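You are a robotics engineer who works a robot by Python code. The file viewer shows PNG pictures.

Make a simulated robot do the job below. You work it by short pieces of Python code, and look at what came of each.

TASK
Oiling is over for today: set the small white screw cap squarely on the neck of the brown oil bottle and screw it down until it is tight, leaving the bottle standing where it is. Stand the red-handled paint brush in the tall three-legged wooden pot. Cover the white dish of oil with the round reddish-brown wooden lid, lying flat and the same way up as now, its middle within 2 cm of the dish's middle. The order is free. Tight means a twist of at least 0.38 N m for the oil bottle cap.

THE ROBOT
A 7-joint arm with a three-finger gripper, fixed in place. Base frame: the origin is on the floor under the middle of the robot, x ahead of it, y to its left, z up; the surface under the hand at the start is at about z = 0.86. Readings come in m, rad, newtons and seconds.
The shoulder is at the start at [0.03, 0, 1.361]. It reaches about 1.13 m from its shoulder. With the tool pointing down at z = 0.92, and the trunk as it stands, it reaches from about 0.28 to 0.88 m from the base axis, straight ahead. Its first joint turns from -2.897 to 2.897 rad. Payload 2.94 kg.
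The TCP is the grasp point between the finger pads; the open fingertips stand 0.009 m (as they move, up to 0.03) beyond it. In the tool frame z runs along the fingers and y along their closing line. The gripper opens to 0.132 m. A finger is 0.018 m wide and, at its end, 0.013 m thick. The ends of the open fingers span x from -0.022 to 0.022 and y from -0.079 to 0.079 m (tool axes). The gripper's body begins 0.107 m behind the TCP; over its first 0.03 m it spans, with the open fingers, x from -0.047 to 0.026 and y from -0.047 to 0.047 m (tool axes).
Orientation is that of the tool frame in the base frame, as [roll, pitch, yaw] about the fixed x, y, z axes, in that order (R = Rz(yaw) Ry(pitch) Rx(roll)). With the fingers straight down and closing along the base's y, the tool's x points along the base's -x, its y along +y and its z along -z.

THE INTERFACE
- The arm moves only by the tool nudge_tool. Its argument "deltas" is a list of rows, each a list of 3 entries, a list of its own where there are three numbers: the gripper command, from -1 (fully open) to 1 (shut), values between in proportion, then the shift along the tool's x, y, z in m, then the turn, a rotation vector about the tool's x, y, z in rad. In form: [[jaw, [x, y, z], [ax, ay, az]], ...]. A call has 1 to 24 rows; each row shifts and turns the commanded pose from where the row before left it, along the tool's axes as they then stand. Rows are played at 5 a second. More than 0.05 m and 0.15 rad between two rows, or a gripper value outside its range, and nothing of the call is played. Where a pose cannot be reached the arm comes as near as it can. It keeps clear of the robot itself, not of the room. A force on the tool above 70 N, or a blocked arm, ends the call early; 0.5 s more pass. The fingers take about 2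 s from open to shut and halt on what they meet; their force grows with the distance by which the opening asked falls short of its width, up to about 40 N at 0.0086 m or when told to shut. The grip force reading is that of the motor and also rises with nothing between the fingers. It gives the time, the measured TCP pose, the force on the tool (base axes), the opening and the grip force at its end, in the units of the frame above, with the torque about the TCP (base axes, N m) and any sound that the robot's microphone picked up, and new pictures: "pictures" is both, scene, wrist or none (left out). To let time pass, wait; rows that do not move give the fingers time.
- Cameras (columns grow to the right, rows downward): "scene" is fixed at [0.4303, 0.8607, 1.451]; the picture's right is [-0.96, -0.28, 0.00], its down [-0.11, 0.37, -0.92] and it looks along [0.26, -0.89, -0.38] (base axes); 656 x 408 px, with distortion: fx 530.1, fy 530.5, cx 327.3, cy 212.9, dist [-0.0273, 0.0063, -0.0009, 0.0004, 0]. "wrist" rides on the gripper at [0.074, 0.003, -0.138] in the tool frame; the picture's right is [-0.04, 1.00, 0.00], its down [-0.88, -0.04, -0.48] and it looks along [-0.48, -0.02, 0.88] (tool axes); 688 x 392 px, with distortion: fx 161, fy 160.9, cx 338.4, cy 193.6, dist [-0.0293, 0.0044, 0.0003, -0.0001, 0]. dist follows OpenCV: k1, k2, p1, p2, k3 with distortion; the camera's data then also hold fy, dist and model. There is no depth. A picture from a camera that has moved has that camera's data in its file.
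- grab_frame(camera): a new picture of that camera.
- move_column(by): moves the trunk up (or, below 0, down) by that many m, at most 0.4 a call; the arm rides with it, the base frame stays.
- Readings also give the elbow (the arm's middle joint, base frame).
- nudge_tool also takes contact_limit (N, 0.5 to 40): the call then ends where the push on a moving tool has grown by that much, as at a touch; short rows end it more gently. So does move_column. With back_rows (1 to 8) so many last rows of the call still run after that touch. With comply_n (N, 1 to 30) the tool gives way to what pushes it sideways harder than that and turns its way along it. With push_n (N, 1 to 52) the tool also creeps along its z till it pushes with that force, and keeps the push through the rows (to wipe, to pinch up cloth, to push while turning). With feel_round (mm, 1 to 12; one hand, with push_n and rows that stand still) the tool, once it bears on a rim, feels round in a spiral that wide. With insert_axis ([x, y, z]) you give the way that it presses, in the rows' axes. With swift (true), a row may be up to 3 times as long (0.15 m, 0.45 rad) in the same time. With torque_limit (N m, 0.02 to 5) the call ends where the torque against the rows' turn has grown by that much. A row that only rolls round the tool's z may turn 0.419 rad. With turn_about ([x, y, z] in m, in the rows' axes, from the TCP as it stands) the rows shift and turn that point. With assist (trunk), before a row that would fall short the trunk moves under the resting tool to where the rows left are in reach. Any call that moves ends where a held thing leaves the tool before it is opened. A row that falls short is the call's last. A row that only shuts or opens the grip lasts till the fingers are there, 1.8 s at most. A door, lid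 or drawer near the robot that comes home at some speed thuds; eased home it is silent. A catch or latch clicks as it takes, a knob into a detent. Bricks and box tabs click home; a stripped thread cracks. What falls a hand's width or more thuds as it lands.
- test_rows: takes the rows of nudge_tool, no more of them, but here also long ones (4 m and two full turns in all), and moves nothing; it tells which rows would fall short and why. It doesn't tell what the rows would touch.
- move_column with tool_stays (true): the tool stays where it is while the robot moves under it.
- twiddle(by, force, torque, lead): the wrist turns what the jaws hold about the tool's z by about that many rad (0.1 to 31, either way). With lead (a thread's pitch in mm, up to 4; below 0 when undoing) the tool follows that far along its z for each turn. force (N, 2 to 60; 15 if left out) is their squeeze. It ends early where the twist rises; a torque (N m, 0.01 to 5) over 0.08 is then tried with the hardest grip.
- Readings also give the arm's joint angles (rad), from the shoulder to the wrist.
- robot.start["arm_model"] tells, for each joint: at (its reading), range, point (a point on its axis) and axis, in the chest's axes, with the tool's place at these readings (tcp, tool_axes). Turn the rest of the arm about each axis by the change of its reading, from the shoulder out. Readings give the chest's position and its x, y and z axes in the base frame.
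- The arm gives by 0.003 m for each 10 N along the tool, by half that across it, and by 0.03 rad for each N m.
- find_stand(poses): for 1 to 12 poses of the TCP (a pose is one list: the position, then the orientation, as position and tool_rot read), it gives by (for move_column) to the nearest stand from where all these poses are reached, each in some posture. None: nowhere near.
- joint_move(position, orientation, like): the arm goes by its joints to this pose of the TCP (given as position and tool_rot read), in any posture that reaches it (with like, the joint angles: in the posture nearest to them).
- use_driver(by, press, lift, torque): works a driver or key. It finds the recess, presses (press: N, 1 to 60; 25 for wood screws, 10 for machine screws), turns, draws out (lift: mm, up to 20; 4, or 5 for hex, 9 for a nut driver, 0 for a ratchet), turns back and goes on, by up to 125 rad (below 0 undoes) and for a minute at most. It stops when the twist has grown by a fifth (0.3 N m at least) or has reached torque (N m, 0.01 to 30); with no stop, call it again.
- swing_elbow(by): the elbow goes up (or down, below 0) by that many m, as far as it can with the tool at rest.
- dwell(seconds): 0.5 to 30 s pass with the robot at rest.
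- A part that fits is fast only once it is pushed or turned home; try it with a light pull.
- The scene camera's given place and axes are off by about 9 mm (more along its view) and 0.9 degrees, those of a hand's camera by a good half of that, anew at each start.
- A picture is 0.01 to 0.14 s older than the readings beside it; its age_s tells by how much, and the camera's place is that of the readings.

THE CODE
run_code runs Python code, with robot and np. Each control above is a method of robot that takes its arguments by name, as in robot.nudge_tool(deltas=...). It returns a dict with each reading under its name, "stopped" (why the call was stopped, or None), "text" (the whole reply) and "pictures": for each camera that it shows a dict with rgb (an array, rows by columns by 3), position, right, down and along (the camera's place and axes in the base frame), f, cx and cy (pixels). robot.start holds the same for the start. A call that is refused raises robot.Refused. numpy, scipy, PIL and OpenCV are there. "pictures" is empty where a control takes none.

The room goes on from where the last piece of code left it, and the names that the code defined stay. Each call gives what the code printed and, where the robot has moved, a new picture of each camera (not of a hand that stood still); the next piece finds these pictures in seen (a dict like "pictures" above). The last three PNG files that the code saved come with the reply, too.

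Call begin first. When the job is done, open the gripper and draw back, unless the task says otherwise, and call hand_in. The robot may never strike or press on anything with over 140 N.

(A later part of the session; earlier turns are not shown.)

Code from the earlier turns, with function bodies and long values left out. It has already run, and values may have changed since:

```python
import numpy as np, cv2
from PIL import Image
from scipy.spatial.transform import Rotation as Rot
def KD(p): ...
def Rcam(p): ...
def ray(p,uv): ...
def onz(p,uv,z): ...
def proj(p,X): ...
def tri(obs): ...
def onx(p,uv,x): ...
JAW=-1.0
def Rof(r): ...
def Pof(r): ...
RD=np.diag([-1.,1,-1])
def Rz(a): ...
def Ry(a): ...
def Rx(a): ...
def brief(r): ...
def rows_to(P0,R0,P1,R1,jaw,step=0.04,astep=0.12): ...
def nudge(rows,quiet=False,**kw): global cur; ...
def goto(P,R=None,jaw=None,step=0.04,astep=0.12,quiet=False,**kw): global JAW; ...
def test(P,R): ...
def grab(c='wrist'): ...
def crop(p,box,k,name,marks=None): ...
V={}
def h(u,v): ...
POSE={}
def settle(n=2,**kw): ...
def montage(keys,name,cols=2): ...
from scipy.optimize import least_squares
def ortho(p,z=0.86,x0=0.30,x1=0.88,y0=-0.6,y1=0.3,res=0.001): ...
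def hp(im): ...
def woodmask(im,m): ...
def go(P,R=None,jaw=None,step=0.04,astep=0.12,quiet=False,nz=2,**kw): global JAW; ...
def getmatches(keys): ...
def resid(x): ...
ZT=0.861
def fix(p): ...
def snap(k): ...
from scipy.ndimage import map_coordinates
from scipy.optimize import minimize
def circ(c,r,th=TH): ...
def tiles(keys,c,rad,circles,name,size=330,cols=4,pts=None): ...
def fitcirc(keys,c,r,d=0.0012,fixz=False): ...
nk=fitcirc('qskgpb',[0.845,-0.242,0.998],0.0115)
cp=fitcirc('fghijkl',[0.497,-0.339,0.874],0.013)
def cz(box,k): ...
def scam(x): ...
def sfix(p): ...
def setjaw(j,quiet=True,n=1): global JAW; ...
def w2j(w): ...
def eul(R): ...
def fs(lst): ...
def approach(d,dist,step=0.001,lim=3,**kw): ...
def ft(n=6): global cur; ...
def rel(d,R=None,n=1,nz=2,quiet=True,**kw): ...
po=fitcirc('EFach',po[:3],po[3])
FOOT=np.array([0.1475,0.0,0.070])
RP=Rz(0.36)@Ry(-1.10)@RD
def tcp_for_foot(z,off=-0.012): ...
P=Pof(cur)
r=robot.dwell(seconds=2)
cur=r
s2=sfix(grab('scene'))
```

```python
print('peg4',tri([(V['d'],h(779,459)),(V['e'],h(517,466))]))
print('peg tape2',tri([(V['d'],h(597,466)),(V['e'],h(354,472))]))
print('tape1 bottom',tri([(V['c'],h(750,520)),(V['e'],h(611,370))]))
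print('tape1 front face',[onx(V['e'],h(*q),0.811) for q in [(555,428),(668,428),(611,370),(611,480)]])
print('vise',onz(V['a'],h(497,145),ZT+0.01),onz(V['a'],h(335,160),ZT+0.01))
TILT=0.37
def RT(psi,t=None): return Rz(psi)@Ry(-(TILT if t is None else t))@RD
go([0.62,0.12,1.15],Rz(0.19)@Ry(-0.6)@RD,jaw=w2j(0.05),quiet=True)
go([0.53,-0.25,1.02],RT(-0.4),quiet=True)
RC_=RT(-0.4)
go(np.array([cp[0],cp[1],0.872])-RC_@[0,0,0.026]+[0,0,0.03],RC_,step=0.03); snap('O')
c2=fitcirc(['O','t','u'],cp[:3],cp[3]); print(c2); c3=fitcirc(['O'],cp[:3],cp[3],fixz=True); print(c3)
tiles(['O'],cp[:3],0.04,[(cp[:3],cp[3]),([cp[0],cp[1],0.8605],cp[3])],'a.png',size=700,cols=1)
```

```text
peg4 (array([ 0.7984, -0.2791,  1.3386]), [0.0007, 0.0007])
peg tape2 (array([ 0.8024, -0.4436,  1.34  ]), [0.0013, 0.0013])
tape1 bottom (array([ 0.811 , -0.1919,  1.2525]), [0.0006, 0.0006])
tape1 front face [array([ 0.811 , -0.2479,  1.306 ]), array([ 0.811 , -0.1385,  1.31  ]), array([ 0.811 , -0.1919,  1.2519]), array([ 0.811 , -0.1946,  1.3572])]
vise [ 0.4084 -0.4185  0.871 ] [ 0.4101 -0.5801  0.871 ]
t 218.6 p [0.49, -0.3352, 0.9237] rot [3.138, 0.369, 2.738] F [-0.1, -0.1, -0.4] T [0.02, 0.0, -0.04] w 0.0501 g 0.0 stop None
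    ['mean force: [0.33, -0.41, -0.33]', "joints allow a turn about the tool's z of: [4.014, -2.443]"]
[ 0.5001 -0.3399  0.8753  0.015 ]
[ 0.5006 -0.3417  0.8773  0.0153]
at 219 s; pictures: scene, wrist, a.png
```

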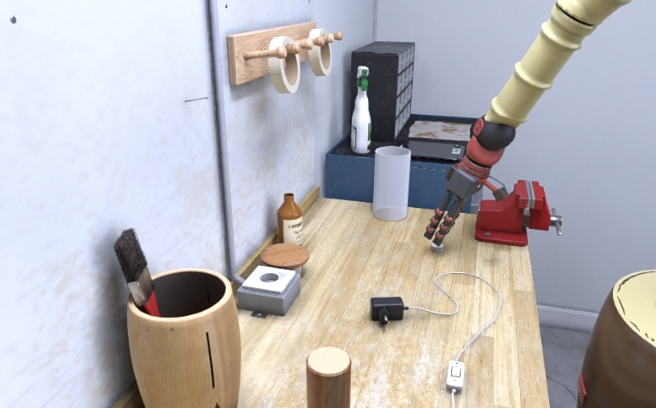

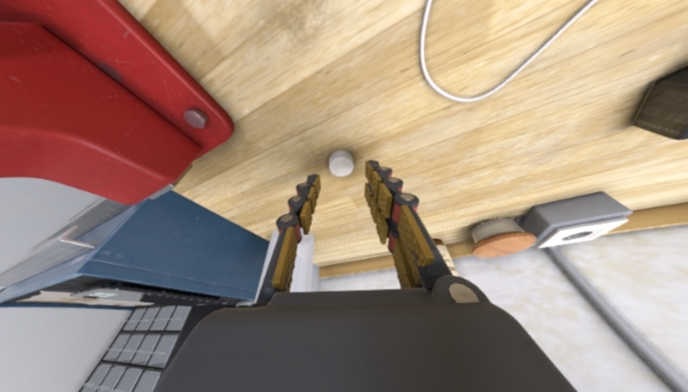

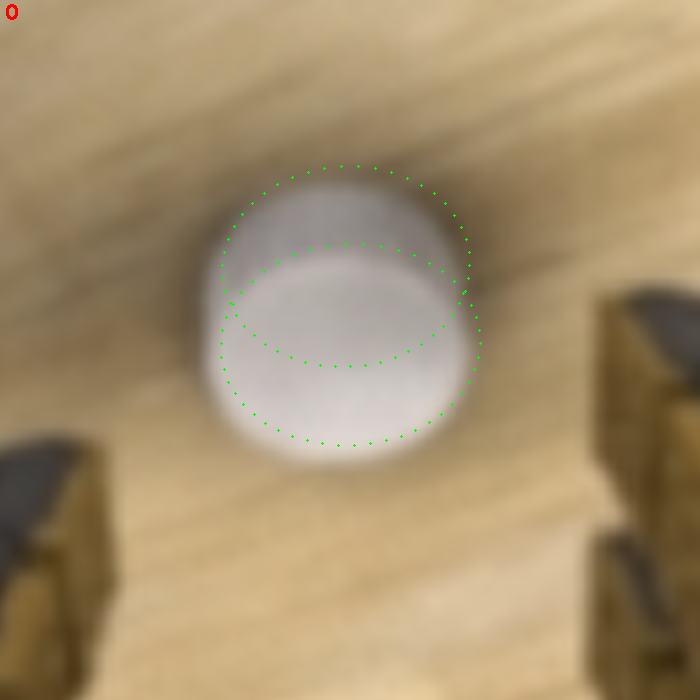

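```python
def fitxy(k,c,r):
    im=cv2.GaussianBlur(V[k]['rgb'].astype(np.float32),(0,0),0.5)
    def samp(uv): return np.stack([map_coordinates(im[...,i],[uv[:,1],uv[:,0]],order=1,mode='nearest') for i in range(3)],1)
    def cost(x):
        u=proj(V[k],circ([x[0]/1000,x[1]/1000,c[2]],r)); tg=np.roll(u,-1,0)-np.roll(u,1,0); n=np.stack([tg[:,1],-tg[:,0]],1); n/=np.linalg.norm(n,axis=1)[:,None]
        return -np.sqrt(np.linalg.norm(samp(u+.7*n)-samp(u-.7*n),axis=1)+1).mean()
    g=[(cost([c[0]*1000+a,c[1]*1000+b]),c[0]*1000+a,c[1]*1000+b) for a in np.arange(-4,4.1,1) for b in np.arange(-4,4.1,1)]
    x0=np.array(min(g)[1:]); o=minimize(cost,x0,method='Nelder-Mead',options=dict(initial_simplex=np.vstack([x0,x0+np.eye(2)*.5]),xatol=.02,fatol=1e-3))
    return np.array([o.x[0]/1000,o.x[1]/1000,c[2]])
cc=fitxy('O',cp[:3],0.015); print(cc)
def tcp_cap(cc,R,zc=0.8718): return np.array([cc[0],cc[1],zc])-R@[0,0,0.026]
setjaw(w2j(0.042))
go(tcp_cap(cc,RC_)+[0,0,0.004],RC_,step=0.006,contact_limit=4)
approach([0,0,-1],0.008,0.0007,2.5); settle(2); brief(cur)
snap('P'); cc=fitxy('P',cc,0.015); print(cc,'cap top in tool',Rof(cur).T@(cc-Pof(cur)), 'axis pt', Rof(cur).T@(cc-[0,0,0.0035]-Pof(cur)))
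tiles(['P'],cc,0.04,[(cc,0.015),([cc[0],cc[1],0.8605],0.015)],'a.png',size=700,cols=1)
```

```text
[ 0.5007 -0.3416  0.8751]
t 221.1 p [0.4926, -0.3383, 0.9017] rot [-3.136, 0.37, 2.741] F [-0.3, 0.1, -0.3] T [0.02, 0.01, -0.01] w 0.0421 g 0.1 stop None
    ['mean force: [0.09, -0.29, -0.18]', "joints allow a turn about the tool's z of: [4.363, -2.443]"]
t 223.7 p [0.4937, -0.3393, 0.8974] rot [-3.138, 0.37, 2.741] F [-0.3, 0.1, 1.6] T [0.07, 0.01, 0.04] w 0.0421 g 0.1 stop stopped in row 10: the force on the tool changed by as much as was asked; the commanded pose now lies on the row's line, as far along as the tool got
    ["joints allow a turn about the tool's z of: [4.538, -2.443]", "stopped in row 10: the force on the tool changed by as much as was asked; the commanded pose now lies on the row's line, as far along as the tool got"]
t 224.2 p [0.4936, -0.3394, 0.8975] rot [-3.138, 0.37, 2.741] F [-0.6, 0.4, 0.2] T [0.0, 0.0, -0.02] w 0.0421 g 0.1 stop None
    ['mean force: [-0.23, -0.06, 1.06]', "joints allow a turn about the tool's z of: [4.538, -2.443]"]
[ 0.4994 -0.3391  0.8751] cap top in tool [0.0032 0.0026 0.0228] axis pt [0.0045 0.0026 0.026 ]
at 224 s; pictures: scene, wrist, a.png
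```

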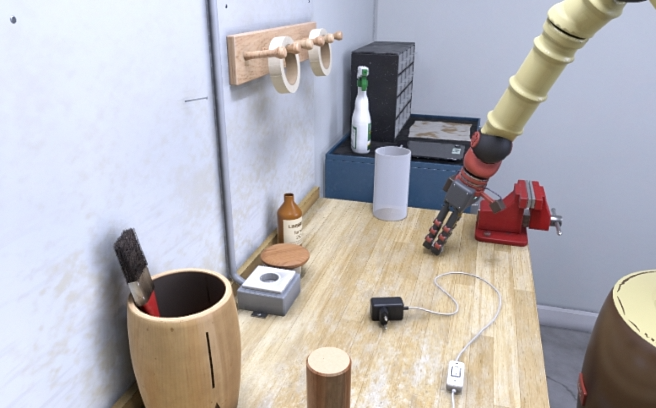

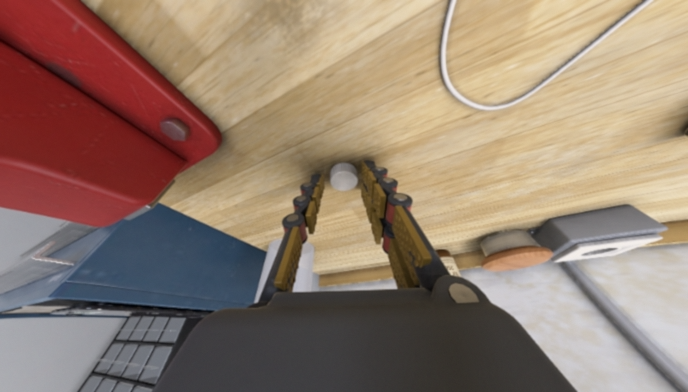

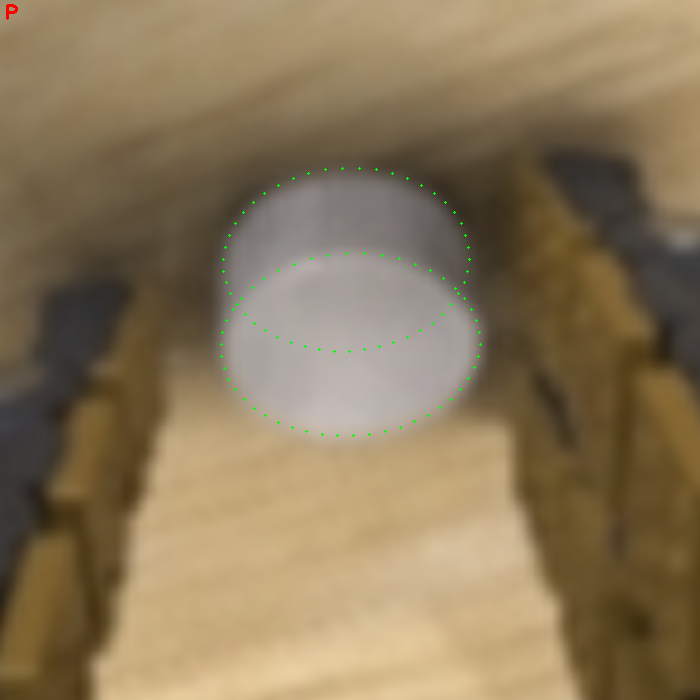

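```python
def tipspts(w=None,zt=0.029):
    w=cur['width'] if w is None else w
    L=[[x,-w/2,z] for x in(-0.009,0.009) for z in (zt,zt-0.01,zt-0.02)]+[[x,w/2,z] for x in(-0.022,-0.004,0.004,0.022) for z in (zt,zt-0.01,zt-0.02)]
    return Pof(cur)+np.array(L)@Rof(cur).T
ex=Rz(-0.4)@[-1,0,0]; ey=Rz(-0.4)@[0,1,0]
rel([0,0,0.0015]); rel(ex*0.0045+ey*0.002,n=2,nz=3); brief(cur)
snap('P'); cc=fitxy('P',cc,0.015); print(cc,'axis pt', Rof(cur).T@(cc-[0,0,0.0035]-Pof(cur)))
V['Pb']=dict(V['P']); V['Pb']['rgb']=(255*np.clip(V['P']['rgb']/200.,0,1)**0.7).astype(np.uint8)
tiles(['Pb'],cc,0.045,[(cc,0.015)],'a.png',size=900,cols=1,pts=tipspts())
```

```text
t 226.0 p [0.4906, -0.3349, 0.8969] rot [-3.136, 0.37, 2.741] F [0.4, -0.8, 0.5] T [0.03, 0.01, 0.0] w 0.0421 g 0.0 stop None
    ['mean force: [0.29, -0.24, -0.13]', "joints allow a turn about the tool's z of: [4.538, -2.443]"]
[ 0.4989 -0.3394  0.8751] axis pt [ 0.0004 -0.0007  0.027 ]
at 226 s; pictures: scene, wrist, a.png
```

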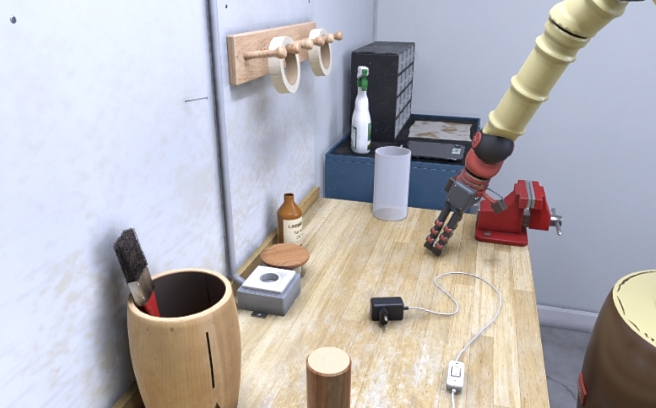

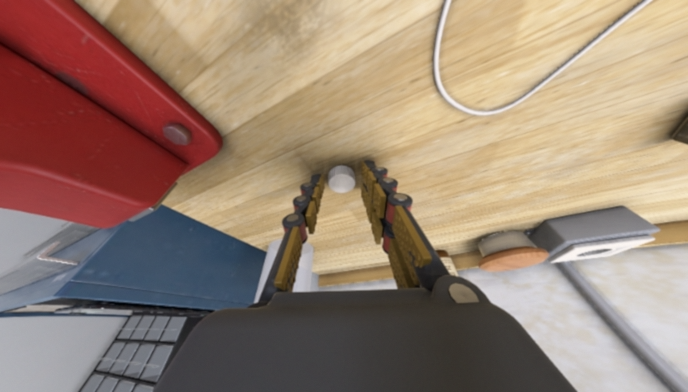

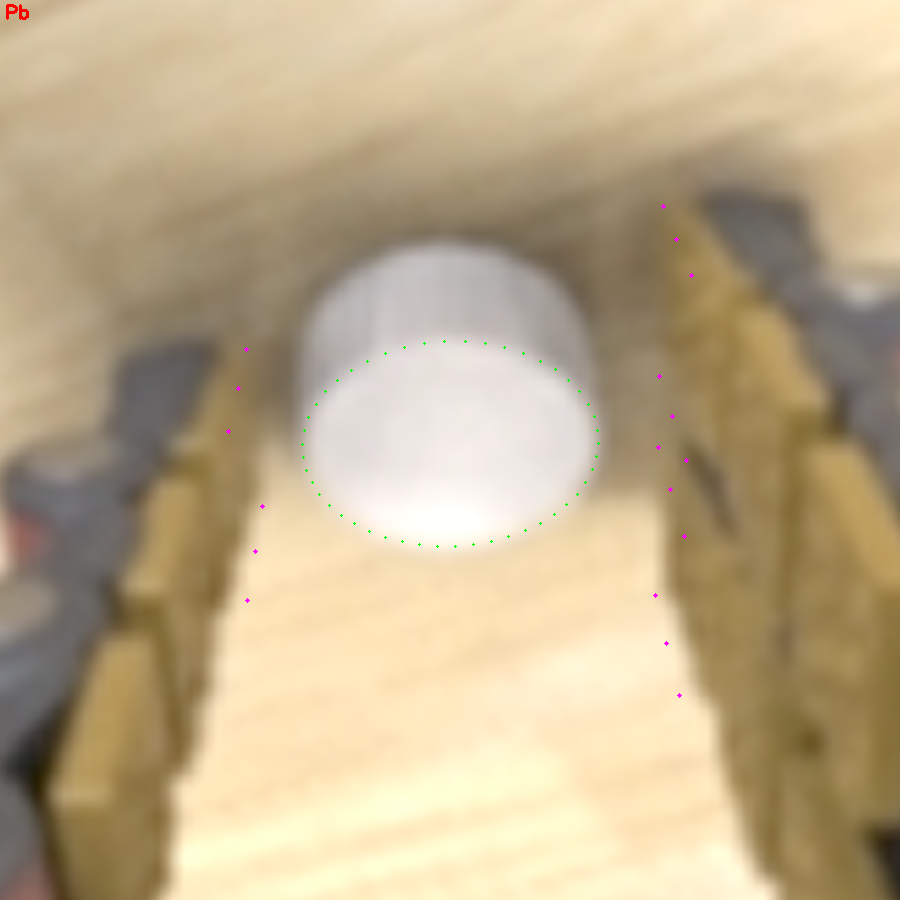

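```python
setjaw(w2j(0.034),quiet=False,n=2)
setjaw(w2j(0.0245),quiet=False,n=3)
snap('Q'); cc=fitxy('Q',cc,0.015); Pg,Rg=Pof(cur),Rof(cur); CAP_T=Rg.T@(cc-Pg); CAP_N=Rg.T@[0,0,1]; print(cc,CAP_T,CAP_N)
rel([0,0,0.012],n=4); rel([0,0,0.05],n=3); brief(cur)
snap('R'); c=Pof(cur)+Rof(cur)@CAP_T
t1=tiles(['Q'],cc,0.035,[(cc,0.015),(cc-[0,0,0.0146],0.015)],'a.png',size=600,cols=1)
tiles(['R',sfix(grab('scene'))],c,0.035,[(c,0.015),(c-[0,0,0.0146],0.015)],'b.png',size=600,cols=2)
```

```text
t 227.2 p [0.4905, -0.3351, 0.8973] rot [-3.138, 0.369, 2.741] F [-0.3, 0.3, 0.0] T [-0.02, 0.02, -0.01] w 0.0338 g 0.0 stop None
    ['mean force: [-0.13, 0.13, 0.03]', "joints allow a turn about the tool's z of: [4.538, -2.443]"]
t 228.8 p [0.4902, -0.3346, 0.8969] rot [-3.138, 0.369, 2.741] F [-0.5, 0.1, 1.1] T [-0.02, -0.02, -0.03] w 0.0297 g 18.3 stop None
    ['mean force: [0.11, 0.02, 0.07]', "joints allow a turn about the tool's z of: [4.538, -2.443]"]
[ 0.4999 -0.339   0.8751] [-0.002  -0.0002  0.0242] [-0.3607 -0.0034 -0.9327]
t 231.5 p [0.4895, -0.3346, 0.9585] rot [-3.139, 0.367, 2.741] F [0.2, -1.1, -0.2] T [-0.02, -0.01, 0.0] w 0.0297 g 19.0 stop None
    ['mean force: [-0.17, 0.36, 0.78]', "joints allow a turn about the tool's z of: [3.84, -2.443]"]
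at 232 s; pictures: scene, wrist, a.png, b.png
```

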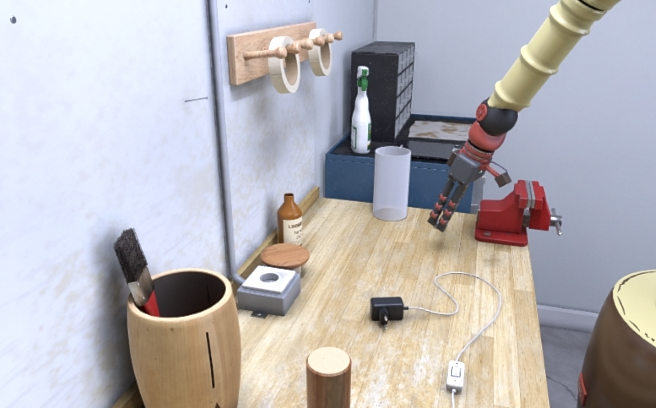

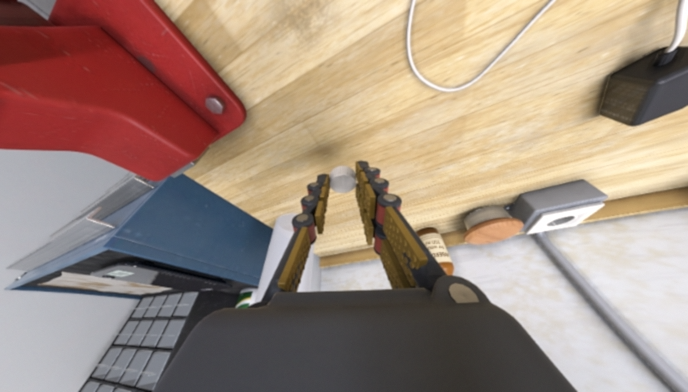

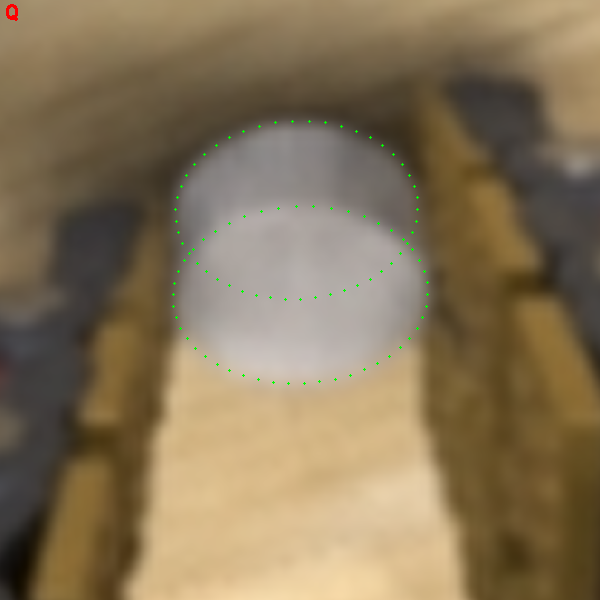

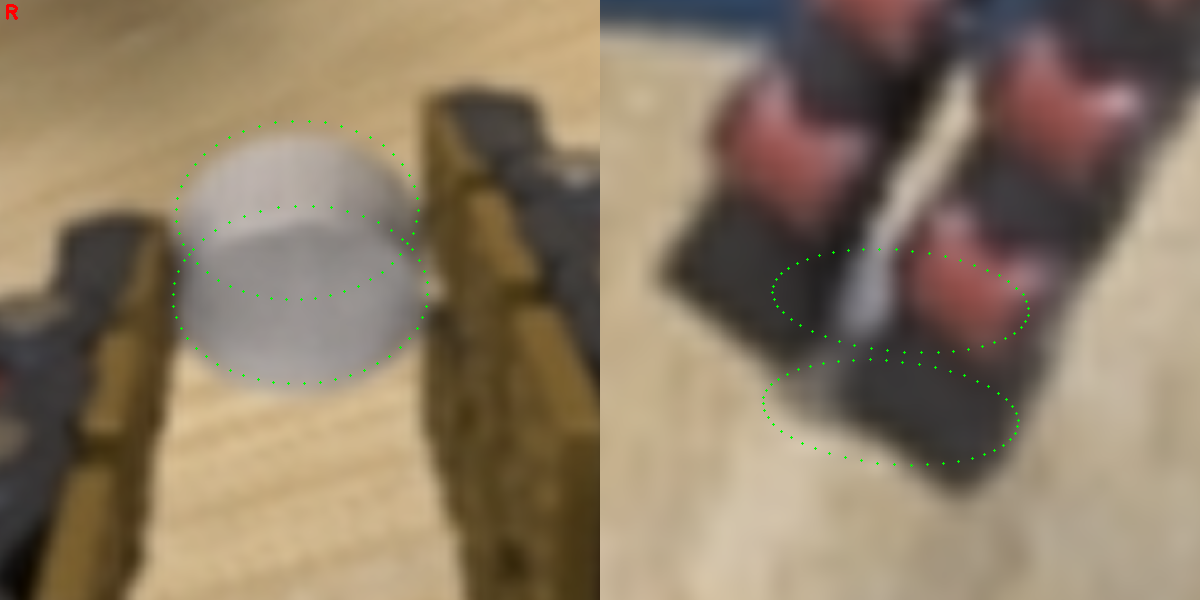

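```python
r=robot.grab_frame(camera='wrist'); print([k for k in r]); print(r['text']); V['R2']=fix(r['pictures']['wrist'])
HE=[]
for k in POSE:
    P,R=POSE[k]; HE.append(np.r_[R.T@(V[k]['position']-P),Rot.from_matrix(R.T@Rcam(V[k])).as_rotvec()])
HE=np.array(HE); print(np.median(HE,0),HE.std(0)); he=np.median(HE,0)
HE_t=he[:3];HE_R=Rot.from_rotvec(he[3:]).as_matrix()
def toolpose(p):
    R=Rcam(p)@HE_R.T; return p['position']-R@HE_t,R
for k in ['P','Q','R','R2']: print(k,toolpose(V[k])[0],POSE.get(k,[0])[0])
ims=[cv2.resize(V[k]['rgb'][155:200,320:366],None,fx=10,fy=10,interpolation=cv2.INTER_CUBIC) for k in ['Q','R','R2']]
im=np.hstack(ims)
for y in range(0,450,50): im[y,::6]=[0,255,0]
Image.fromarray(im).save('a.png')
```

```text
['stopped', 'text', 'taken', 'pictures']
taken
[ 0.0741 -0.0012 -0.1396 -0.388  -0.4026  1.5783] [0.001  0.001  0.0009 0.0015 0.0018 0.0014]
P [ 0.4893 -0.3342  0.896 ] [ 0.4906 -0.3349  0.8969]
Q [ 0.4886 -0.3345  0.8969] [ 0.4902 -0.3346  0.8969]
R [ 0.4896 -0.335   0.9584] [ 0.4895 -0.3346  0.9585]
R2 [ 0.4896 -0.335   0.9584] 0
at 232 s; pictures: a.png
```

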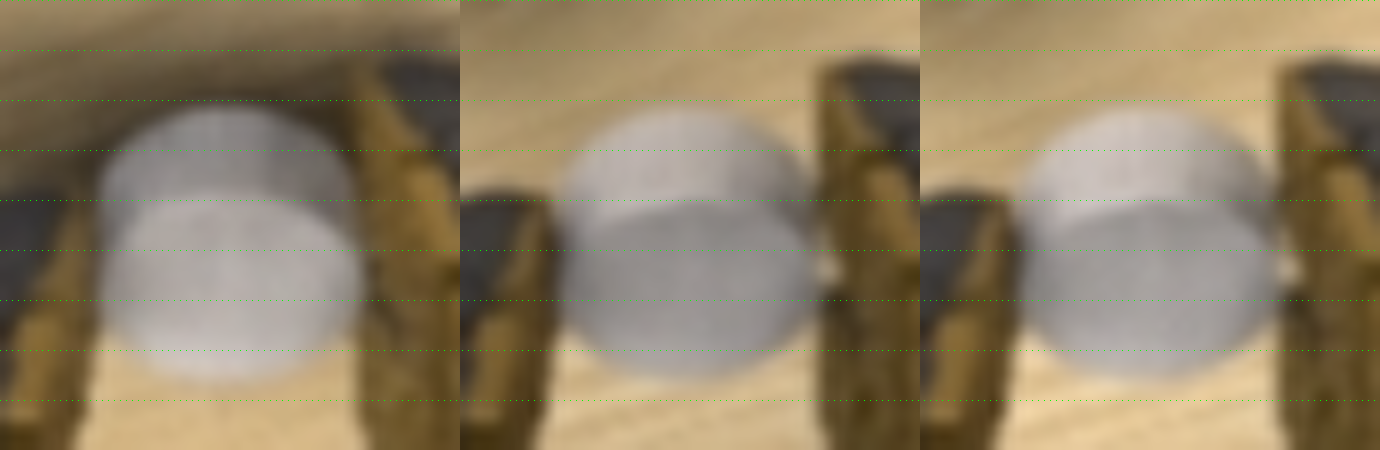

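```python
Pq,Rq=toolpose(V['Q']); CAP_T=Rq.T@(cc-Pq); CAP_N=Rq.T@[0,0,1]; print(CAP_T,CAP_N)
CAP_B=CAP_T-CAP_N*0.0146
NK=np.array([0.8462,-0.2426,1.002])
def tcp_capb(X,R): return np.array(X)-R@CAP_B
R1=RT(0.25,0.368)
go([0.60,-0.27,1.04],RT(0.0),step=0.03,quiet=True)
test(tcp_capb(NK+[0,0,0.01],R1),R1)
go(tcp_capb(NK+[-0.07,0,0.012],R1),R1,step=0.03); snap('S1')
go(tcp_capb(NK+[-0.035,0,0.012],R1),R1,step=0.005,contact_limit=3); snap('S2'); print(cur['joint angles'],cur['elbow'])
for k in ['S1','S2']: print(fitxy(k,NK,0.0104))
tiles(['S1','S2'],NK,0.04,[(NK,0.0104)],'a.png',size=600,cols=2)
crop(sfix(grab('scene')),(220,10,440,270),4,'b.png')
```

```text
[-0.0034  0.0003  0.0247] [-0.3587 -0.0016 -0.9334]
every row is in reach
t 235.3 p [0.7618, -0.2487, 1.0495] rot [-3.141, 0.37, -2.899] F [0.8, -0.2, -0.4] T [-0.01, 0.01, 0.04] w 0.0297 g 19.0 stop None
    ['mean force: [0.56, -0.05, 0.31]', "joints allow a turn about the tool's z of: [3.84, -2.094]"]
t 237.5 p [0.8016, -0.2443, 1.0494] rot [3.141, 0.368, -2.889] F [-0.2, 0.3, -0.4] T [0.0, 0.0, -0.02] w 0.0297 g 18.5 stop None
    ['mean force: [0.08, 0.43, 0.14]', "joints allow a turn about the tool's z of: [3.665, -2.094]"]
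[0.38, 0.634, 0.264, 1.127, 0.295, 0.833, -0.803] [0.3403, -0.1238, 1.4471]
[ 0.8482 -0.2407  1.002 ]
[ 0.8483 -0.2383  1.002 ]
at 238 s; pictures: scene, wrist, a.png, b.png
```

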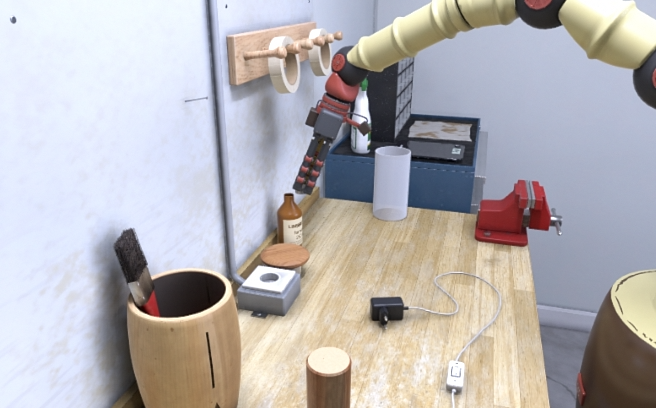

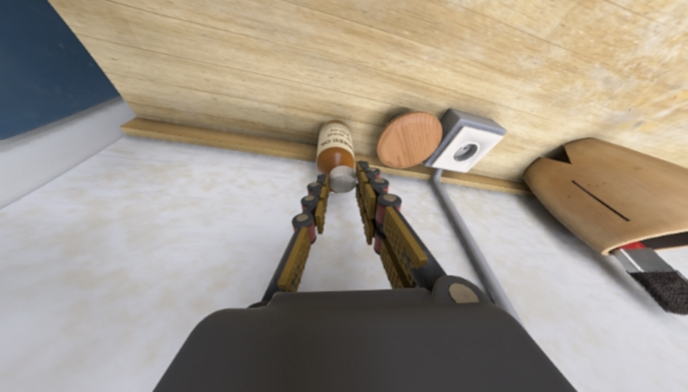

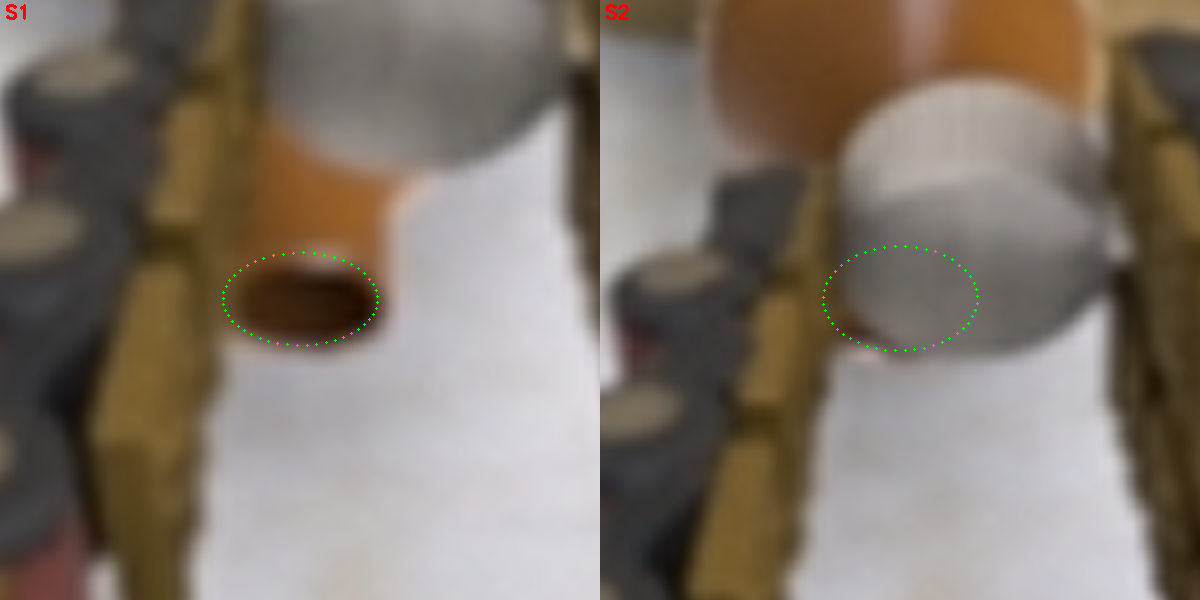

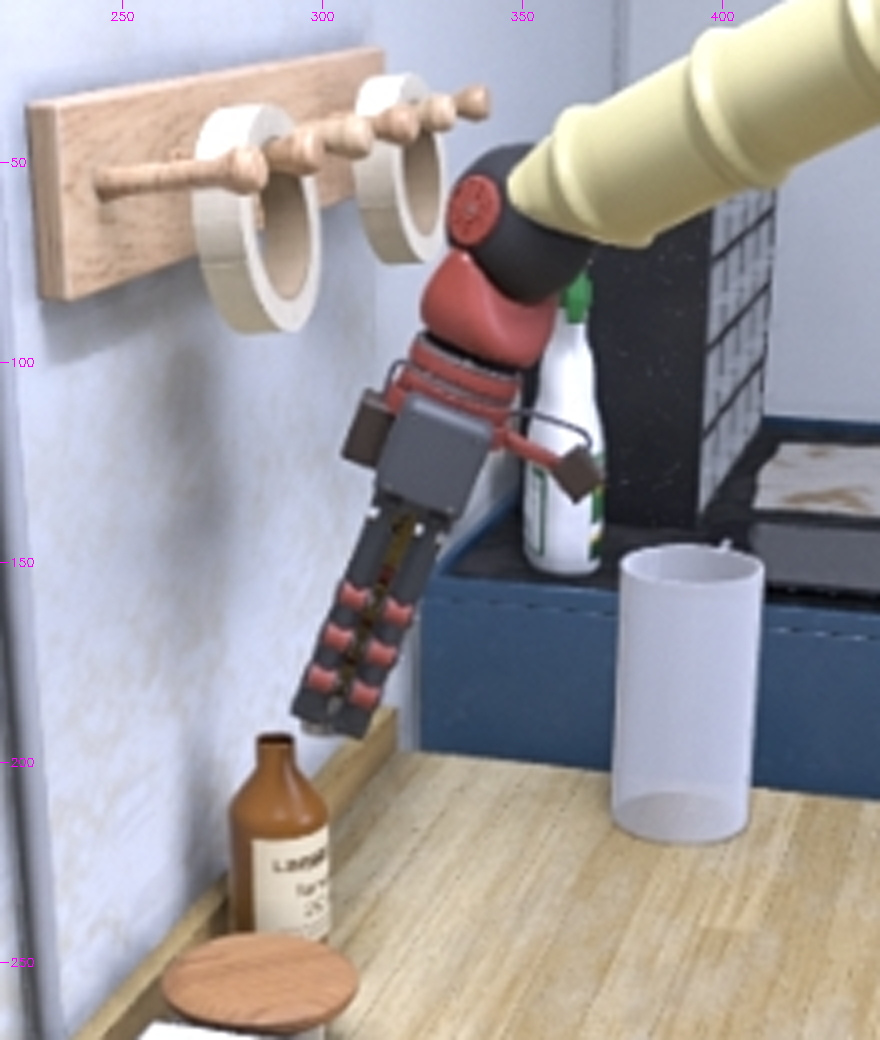

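```python
OC={}
def prep(k):
    if k not in OC or OC[k][2] is not V[k]:
        im,m=ortho(V[k],z=0.861); OC[k]=(hp(im),woodmask(im,m),V[k])
    return OC[k]
def pairmatch(a,b,hw=20,sr=8,stp=24):
    Ha,Wa,_=prep(a);Hb,Wb,_=prep(b); out=[]
    Ra,Rb=Rcam(V[a]),Rcam(V[b])
    for i in range(hw+sr,580-hw-sr,stp):
      for j in range(hw+sr,900-hw-sr,stp):
        if not(Wa[i,j] and Wb[i,j]): continue
        if Wa[i-hw:i+hw+1,j-hw:j+hw+1].mean()<0.995 or Wb[i-hw-4:i+hw+5,j-hw-4:j+hw+5].mean()<0.995: continue
        c=cv2.matchTemplate(Hb[i-hw-sr:i+hw+sr+1,j-hw-sr:j+hw+sr+1],Ha[i-hw:i+hw+1,j-hw:j+hw+1],cv2.TM_CCOEFF_NORMED)
        ii,jj=np.unravel_index(c.argmax(),c.shape)
        if c.max()<0.75 or min(ii,jj)<1 or max(ii,jj)>2*sr-1: continue
        cy_=c[ii,jj-1]-2*c[ii,jj]+c[ii,jj+1]; cx_=c[ii-1,jj]-2*c[ii,jj]+c[ii+1,jj]
        if -cy_<0.008: continue
        di=ii-sr+0.5*(c[ii-1,jj]-c[ii+1,jj])/cx_; dj=jj-sr+0.5*(c[ii,jj-1]-c[ii,jj+1])/cy_
        Pa=np.array([0.3+i*.001,-0.6+j*.001,0.861]);Pb=Pa+np.array([di,dj,0])*.001
        out.append((a,b,(Pa-V[a]['position'])@Ra,(Pb-V[b]['position'])@Rb))
    return out
def bundle(free,fixed=(),verbose=True):
    ks=list(free)+list(fixed); M=[]
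    for i,a in enumerate(free):
        for b in ks[i+1:]: M+=pairmatch(a,b)
    ia=np.array([ks.index(m[0]) for m in M]);ib=np.array([ks.index(m[1]) for m in M]);DA=np.array([m[2] for m in M]);DB=np.array([m[3] for m in M])
    R0=np.array([Rcam(V[k]) for k in ks]);P0=np.array([V[k]['position'] for k in ks]); nf=len(free)
    def poses(x):
        e=np.zeros((len(ks),6)); e[:nf]=x.reshape(-1,6)/1000
        return Rot.from_rotvec(e[:,:3]).as_matrix()@R0,P0+e[:,3:]
    def res(x):
        Rk,Pk=poses(x); q=[]
        for i,D in((ia,DA),(ib,DB)):
            d=np.einsum('nij,nj->ni',Rk[i],D); o=Pk[i]; q.append(o+d*((0.861-o[:,2])/d[:,2])[:,None])
        return np.r_[((q[0]-q[1])[:,:2]*1000).ravel()*2,x/np.tile([2.5]*3+[1.2]*3,nf)]
    f=least_squares(res,np.zeros(6*nf),loss='soft_l1'); Rk,Pk=poses(f.x)
    for i,k in enumerate(free):
        q=dict(V[k]); q['position']=Pk[i]; q['right'],q['down'],q['along']=Rk[i].T; V[k]=q
        if verbose: print(k,int(((ia==i)|(ib==i)).sum()),np.round(f.x[6*i:6*i+6],1))
    if verbose: print('med',np.median(abs(f.fun[:2*len(M)]))/2)
import time; t0=time.time()
REF=['g','k','l','p','q','s','b','S1','S2','O','Q','t']
bundle(REF); print(time.time()-t0)
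nk2=fitcirc(['q','s','k','g','p','b','S1'],nk[:3],nk[3]); print(nk2)
cp2=fitcirc(['g','l','b','O','Q','t'],cp[:3],cp[3]); print(cp2)
tiles(['q','s','k','g','p','b','S1','S2'],nk2[:3],0.022,[(nk2[:3],nk2[3])],'a.png')
tiles(['g','l','b','O','Q','t'],cp2[:3],0.025,[(cp2[:3],cp2[3]),([cp2[0],cp2[1],0.861],cp2[3])],'b.png',cols=3,size=400)
```

```text
g 789 [-1.6 -1.5  1.3  0.5  0.1  0.1]
k 710 [-0.7 -0.3 -0.3  0.1 -0.6 -1.6]
l 993 [-2.3  0.2  1.4 -0.4 -0.3 -0.7]
p 700 [-1.3 -1.9  0.3 -0.4 -1.3 -0.8]
q 348 [ 0.1 -2.4 -1.3 -1.6 -0.1 -0.8]
s 384 [-0.7 -1.4  0.4  0.3  0.8 -1. ]
b 1007 [-1.1 -0.1 -0.  -0.   0.9 -1.3]
S1 656 [-0.4 -1.4  0.3 -1.1 -0.6 -0.8]
S2 522 [ 0.1 -0.6 -0.1 -0.1  0.1 -1.3]
O 373 [ 0.3 -1.3 -0.8  0.4  1.2 -1.7]
Q 243 [-2.  -0.9 -0.2  1.4  0.6 -0.9]
t 409 [-0.8  0.  -1.1  0.6 -0.8 -0.7]
med 0.13330547153383998
6.821542024612427
[ 0.8444 -0.2424  1.0034  0.0103]
[ 0.5003 -0.3399  0.875   0.015 ]
at 238 s; pictures: a.png, b.png
```

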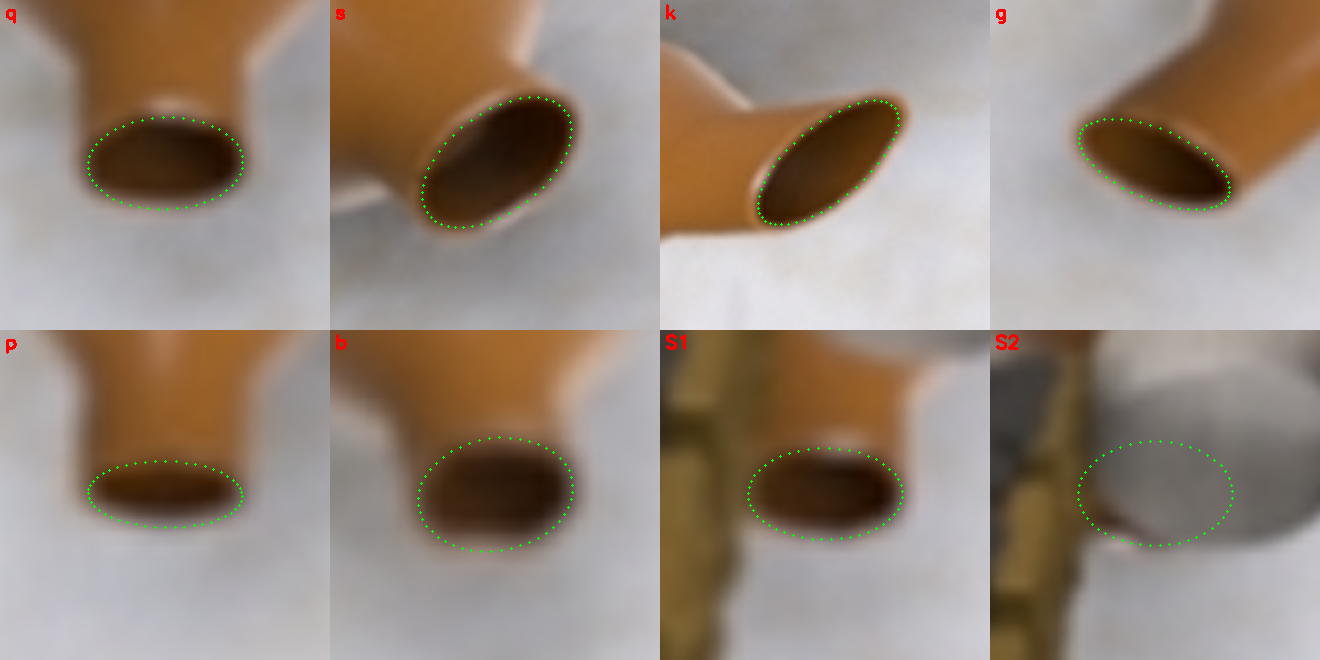

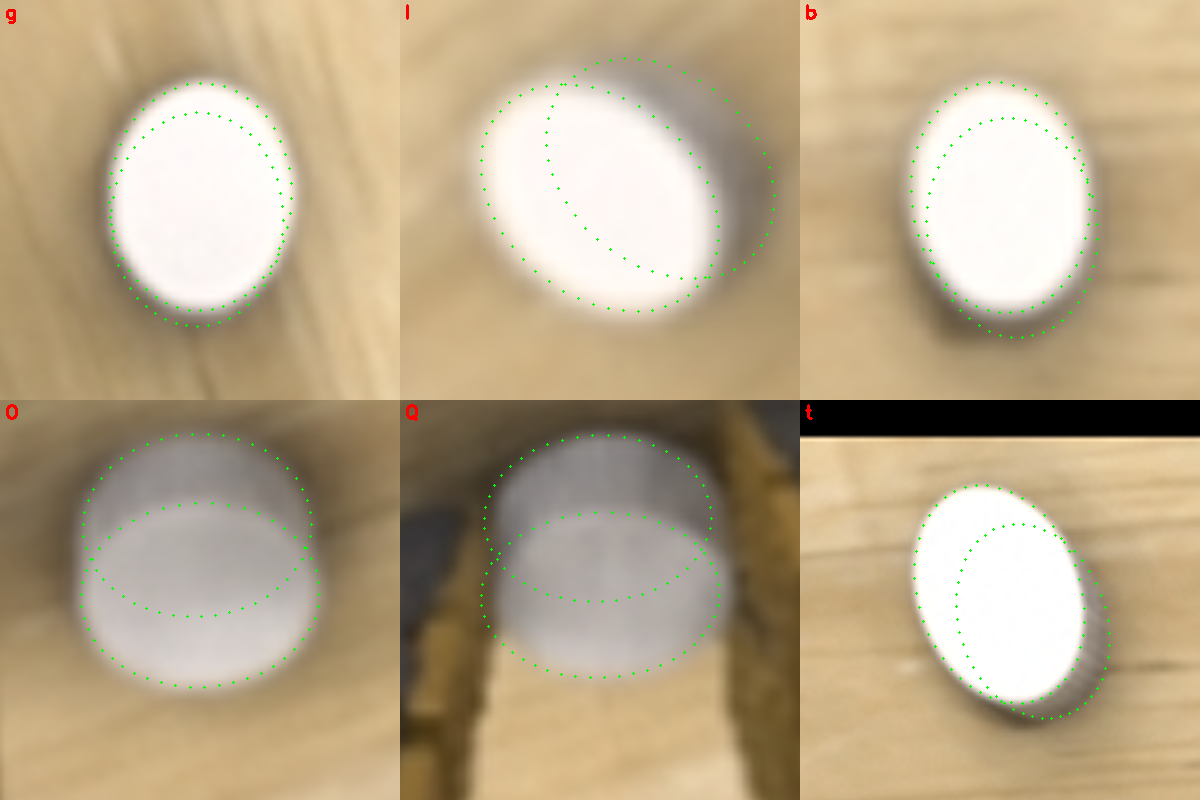

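```python
NK=nk2[:3].copy()
cq=fitxy('Q',cp2[:3],0.015); Pq,Rq=toolpose(V['Q']); CAP_T=Rq.T@(cq-Pq); CAP_N=Rq.T@[0,0,1]; CAP_B=CAP_T-0.014*CAP_N; print(cq,CAP_T,CAP_N)
cnt=0
def look(ref=('S1','S2','q','p','b','s')):
    global cnt
    cnt+=1;k='n%d'%cnt; snap(k); bundle([k],ref,verbose=False); P,R=toolpose(V[k]); return k,P,R
def capstate(pr=True):
    k,P,R=look(); B=P+R@CAP_B; n=R@CAP_N
    if pr: print(k,'cap bottom - neck mm',np.round((B-NK)*1000,2),'tilt mrad',np.round(n[:2]*1000,1))
    return k,B,n,P,R
def relrot(d,rv=(0,0,0),about=None,n=1,nz=3,quiet=True,**kw):
    # shift (base) and turn (base rotvec) about a tool point
    R=Rof(cur); a=np.zeros(3) if about is None else np.array(about); rows=[]; rv=np.array(rv,float); dr=Rot.from_rotvec(R.T@rv/n).as_matrix()
    for i in range(n):
        rows.append([JAW,(R.T@np.array(d,float)/n+a-dr@a).tolist(),Rot.from_matrix(dr).as_rotvec().tolist()]); R=R@dr
    return nudge(rows+[[JAW,[0,0,0],[0,0,0]]]*nz,quiet=quiet,**kw)
k,B,n,P,R=capstate()
relrot(NK+[0,0,0.009]-B,np.cross(n,[0,0,1]),CAP_B,n=10,contact_limit=3,quiet=False)
for it in range(3):
    k,B,n,P,R=capstate()
    e=NK+[0,0,0.006]-B
    if np.linalg.norm(e[:2])<0.0005 and abs(e[2])<0.002: break
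    relrot(e,np.cross(n,[0,0,1])*0.7,CAP_B,n=2)
k,B,n,P,R=capstate()
tiles([k,sfix(grab('scene'))],NK,0.035,[(NK,0.0115),(B,0.015)],'a.png',size=600,cols=2)
```

```text
[ 0.5008 -0.3384  0.875 ] [-0.0031  0.0004  0.0239] [-0.3603 -0.003  -0.9328]
n1 cap bottom - neck mm [-32.55   1.29   9.68] tilt mrad [ 0.8 -4.7]
t 240.3 p [0.8356, -0.2446, 1.0499] rot [-3.136, 0.368, -2.886] F [0.4, -0.4, -1.1] T [-0.01, -0.03, -0.04] w 0.0297 g 19.2 stop None
    ['mean force: [-0.16, 0.38, -0.27]', "joints allow a turn about the tool's z of: [3.665, -2.269]"]
n2 cap bottom - neck mm [ 0.24  0.76 10.6 ] tilt mrad [-0.2  2.3]
n3 cap bottom - neck mm [ 0.33 -0.49  5.02] tilt mrad [2.  2.8]
n4 cap bottom - neck mm [0.07 0.53 5.92] tilt mrad [2.7 2.8]
n5 cap bottom - neck mm [0.17 0.06 5.96] tilt mrad [2.4 2.8]
at 244 s; pictures: scene, wrist, a.png
```

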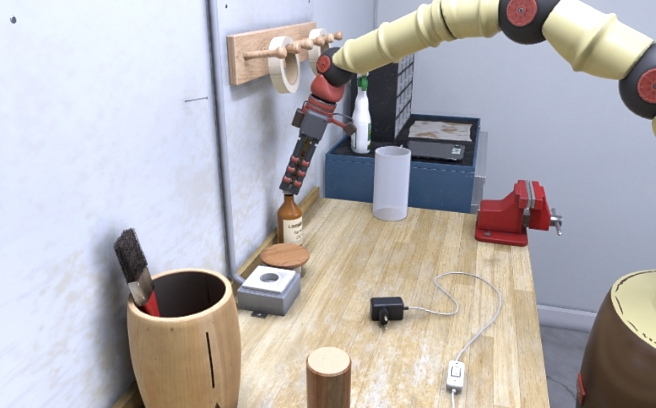

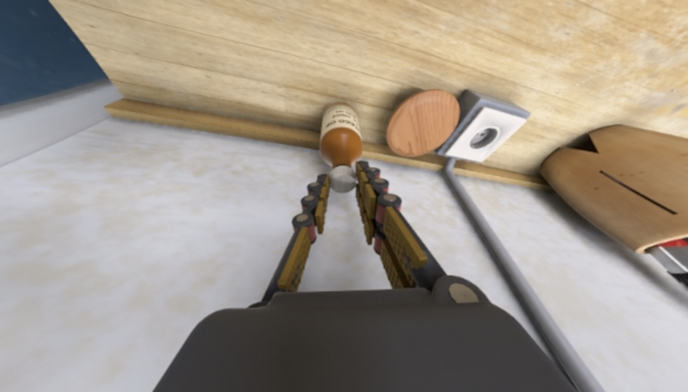

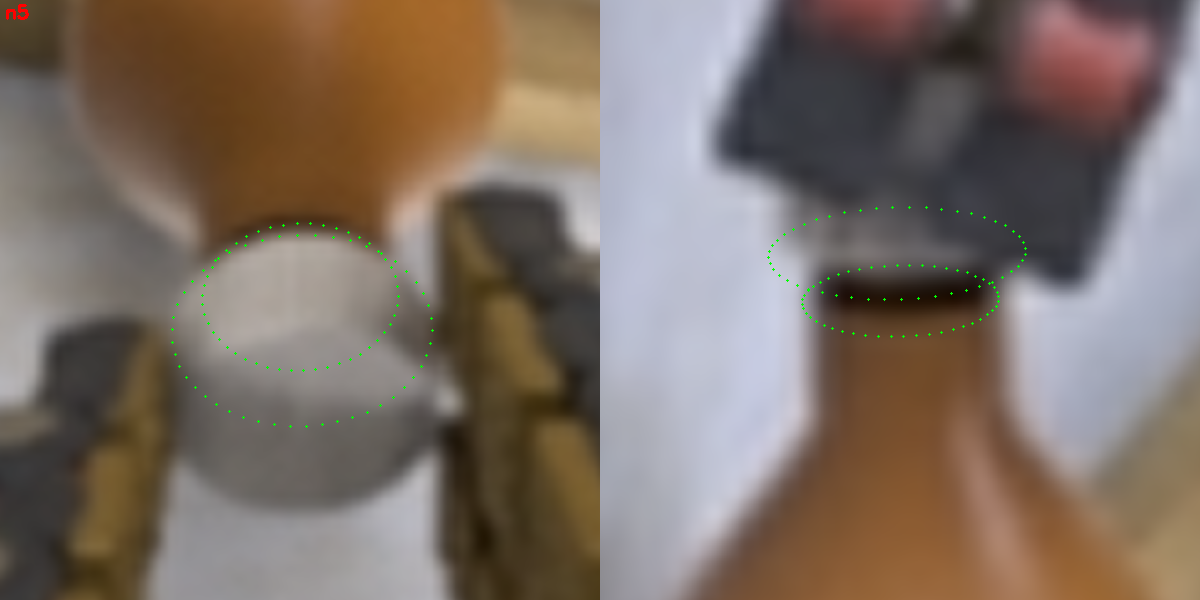

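```python
rel([0,0,-0.004],n=4,nz=3)
k,B,n,P,R=capstate()
e=NK-B; e[2]=0
if np.linalg.norm(e)>0.0005: relrot(e); k,B,n,P,R=capstate()
approach([0,0,-1],0.014,0.0006,2.5); settle(2)
k,B,n,P,R=capstate(); ft(3)
tiles([k,sfix(grab('scene'))],NK,0.035,[(NK,0.0115),(B,0.015)],'a.png',size=600,cols=2)
```

```text
n6 cap bottom - neck mm [-0.87 -0.2   2.39] tilt mrad [0.4 2.4]
n7 cap bottom - neck mm [ 0.7  -0.02  2.26] tilt mrad [2.3 2.4]
t 251.0 p [0.8358, -0.2468, 1.0284] rot [-3.139, 0.365, -2.886] F [0.1, 0.5, -0.2] T [0.05, 0.05, 0.02] w 0.0297 g 19.4 stop stopped in row 22: the force on the tool changed by as much as was asked; the commanded pose now lies on the row's line, as far along as the tool got
    ["joints allow a turn about the tool's z of: [3.665, -2.269]", "stopped in row 22: the force on the tool changed by as much as was asked; the commanded pose now lies on the row's line, as far along as the tool got"]
n8 cap bottom - neck mm [ 1.16 -0.02 -9.22] tilt mrad [1.3 2.6]
p [0.8364, -0.2463, 1.029] F [-0.43   -0.16    0.1033] T [-0.0067  0.02    0.03  ]
at 253 s; pictures: scene, wrist, a.png
```

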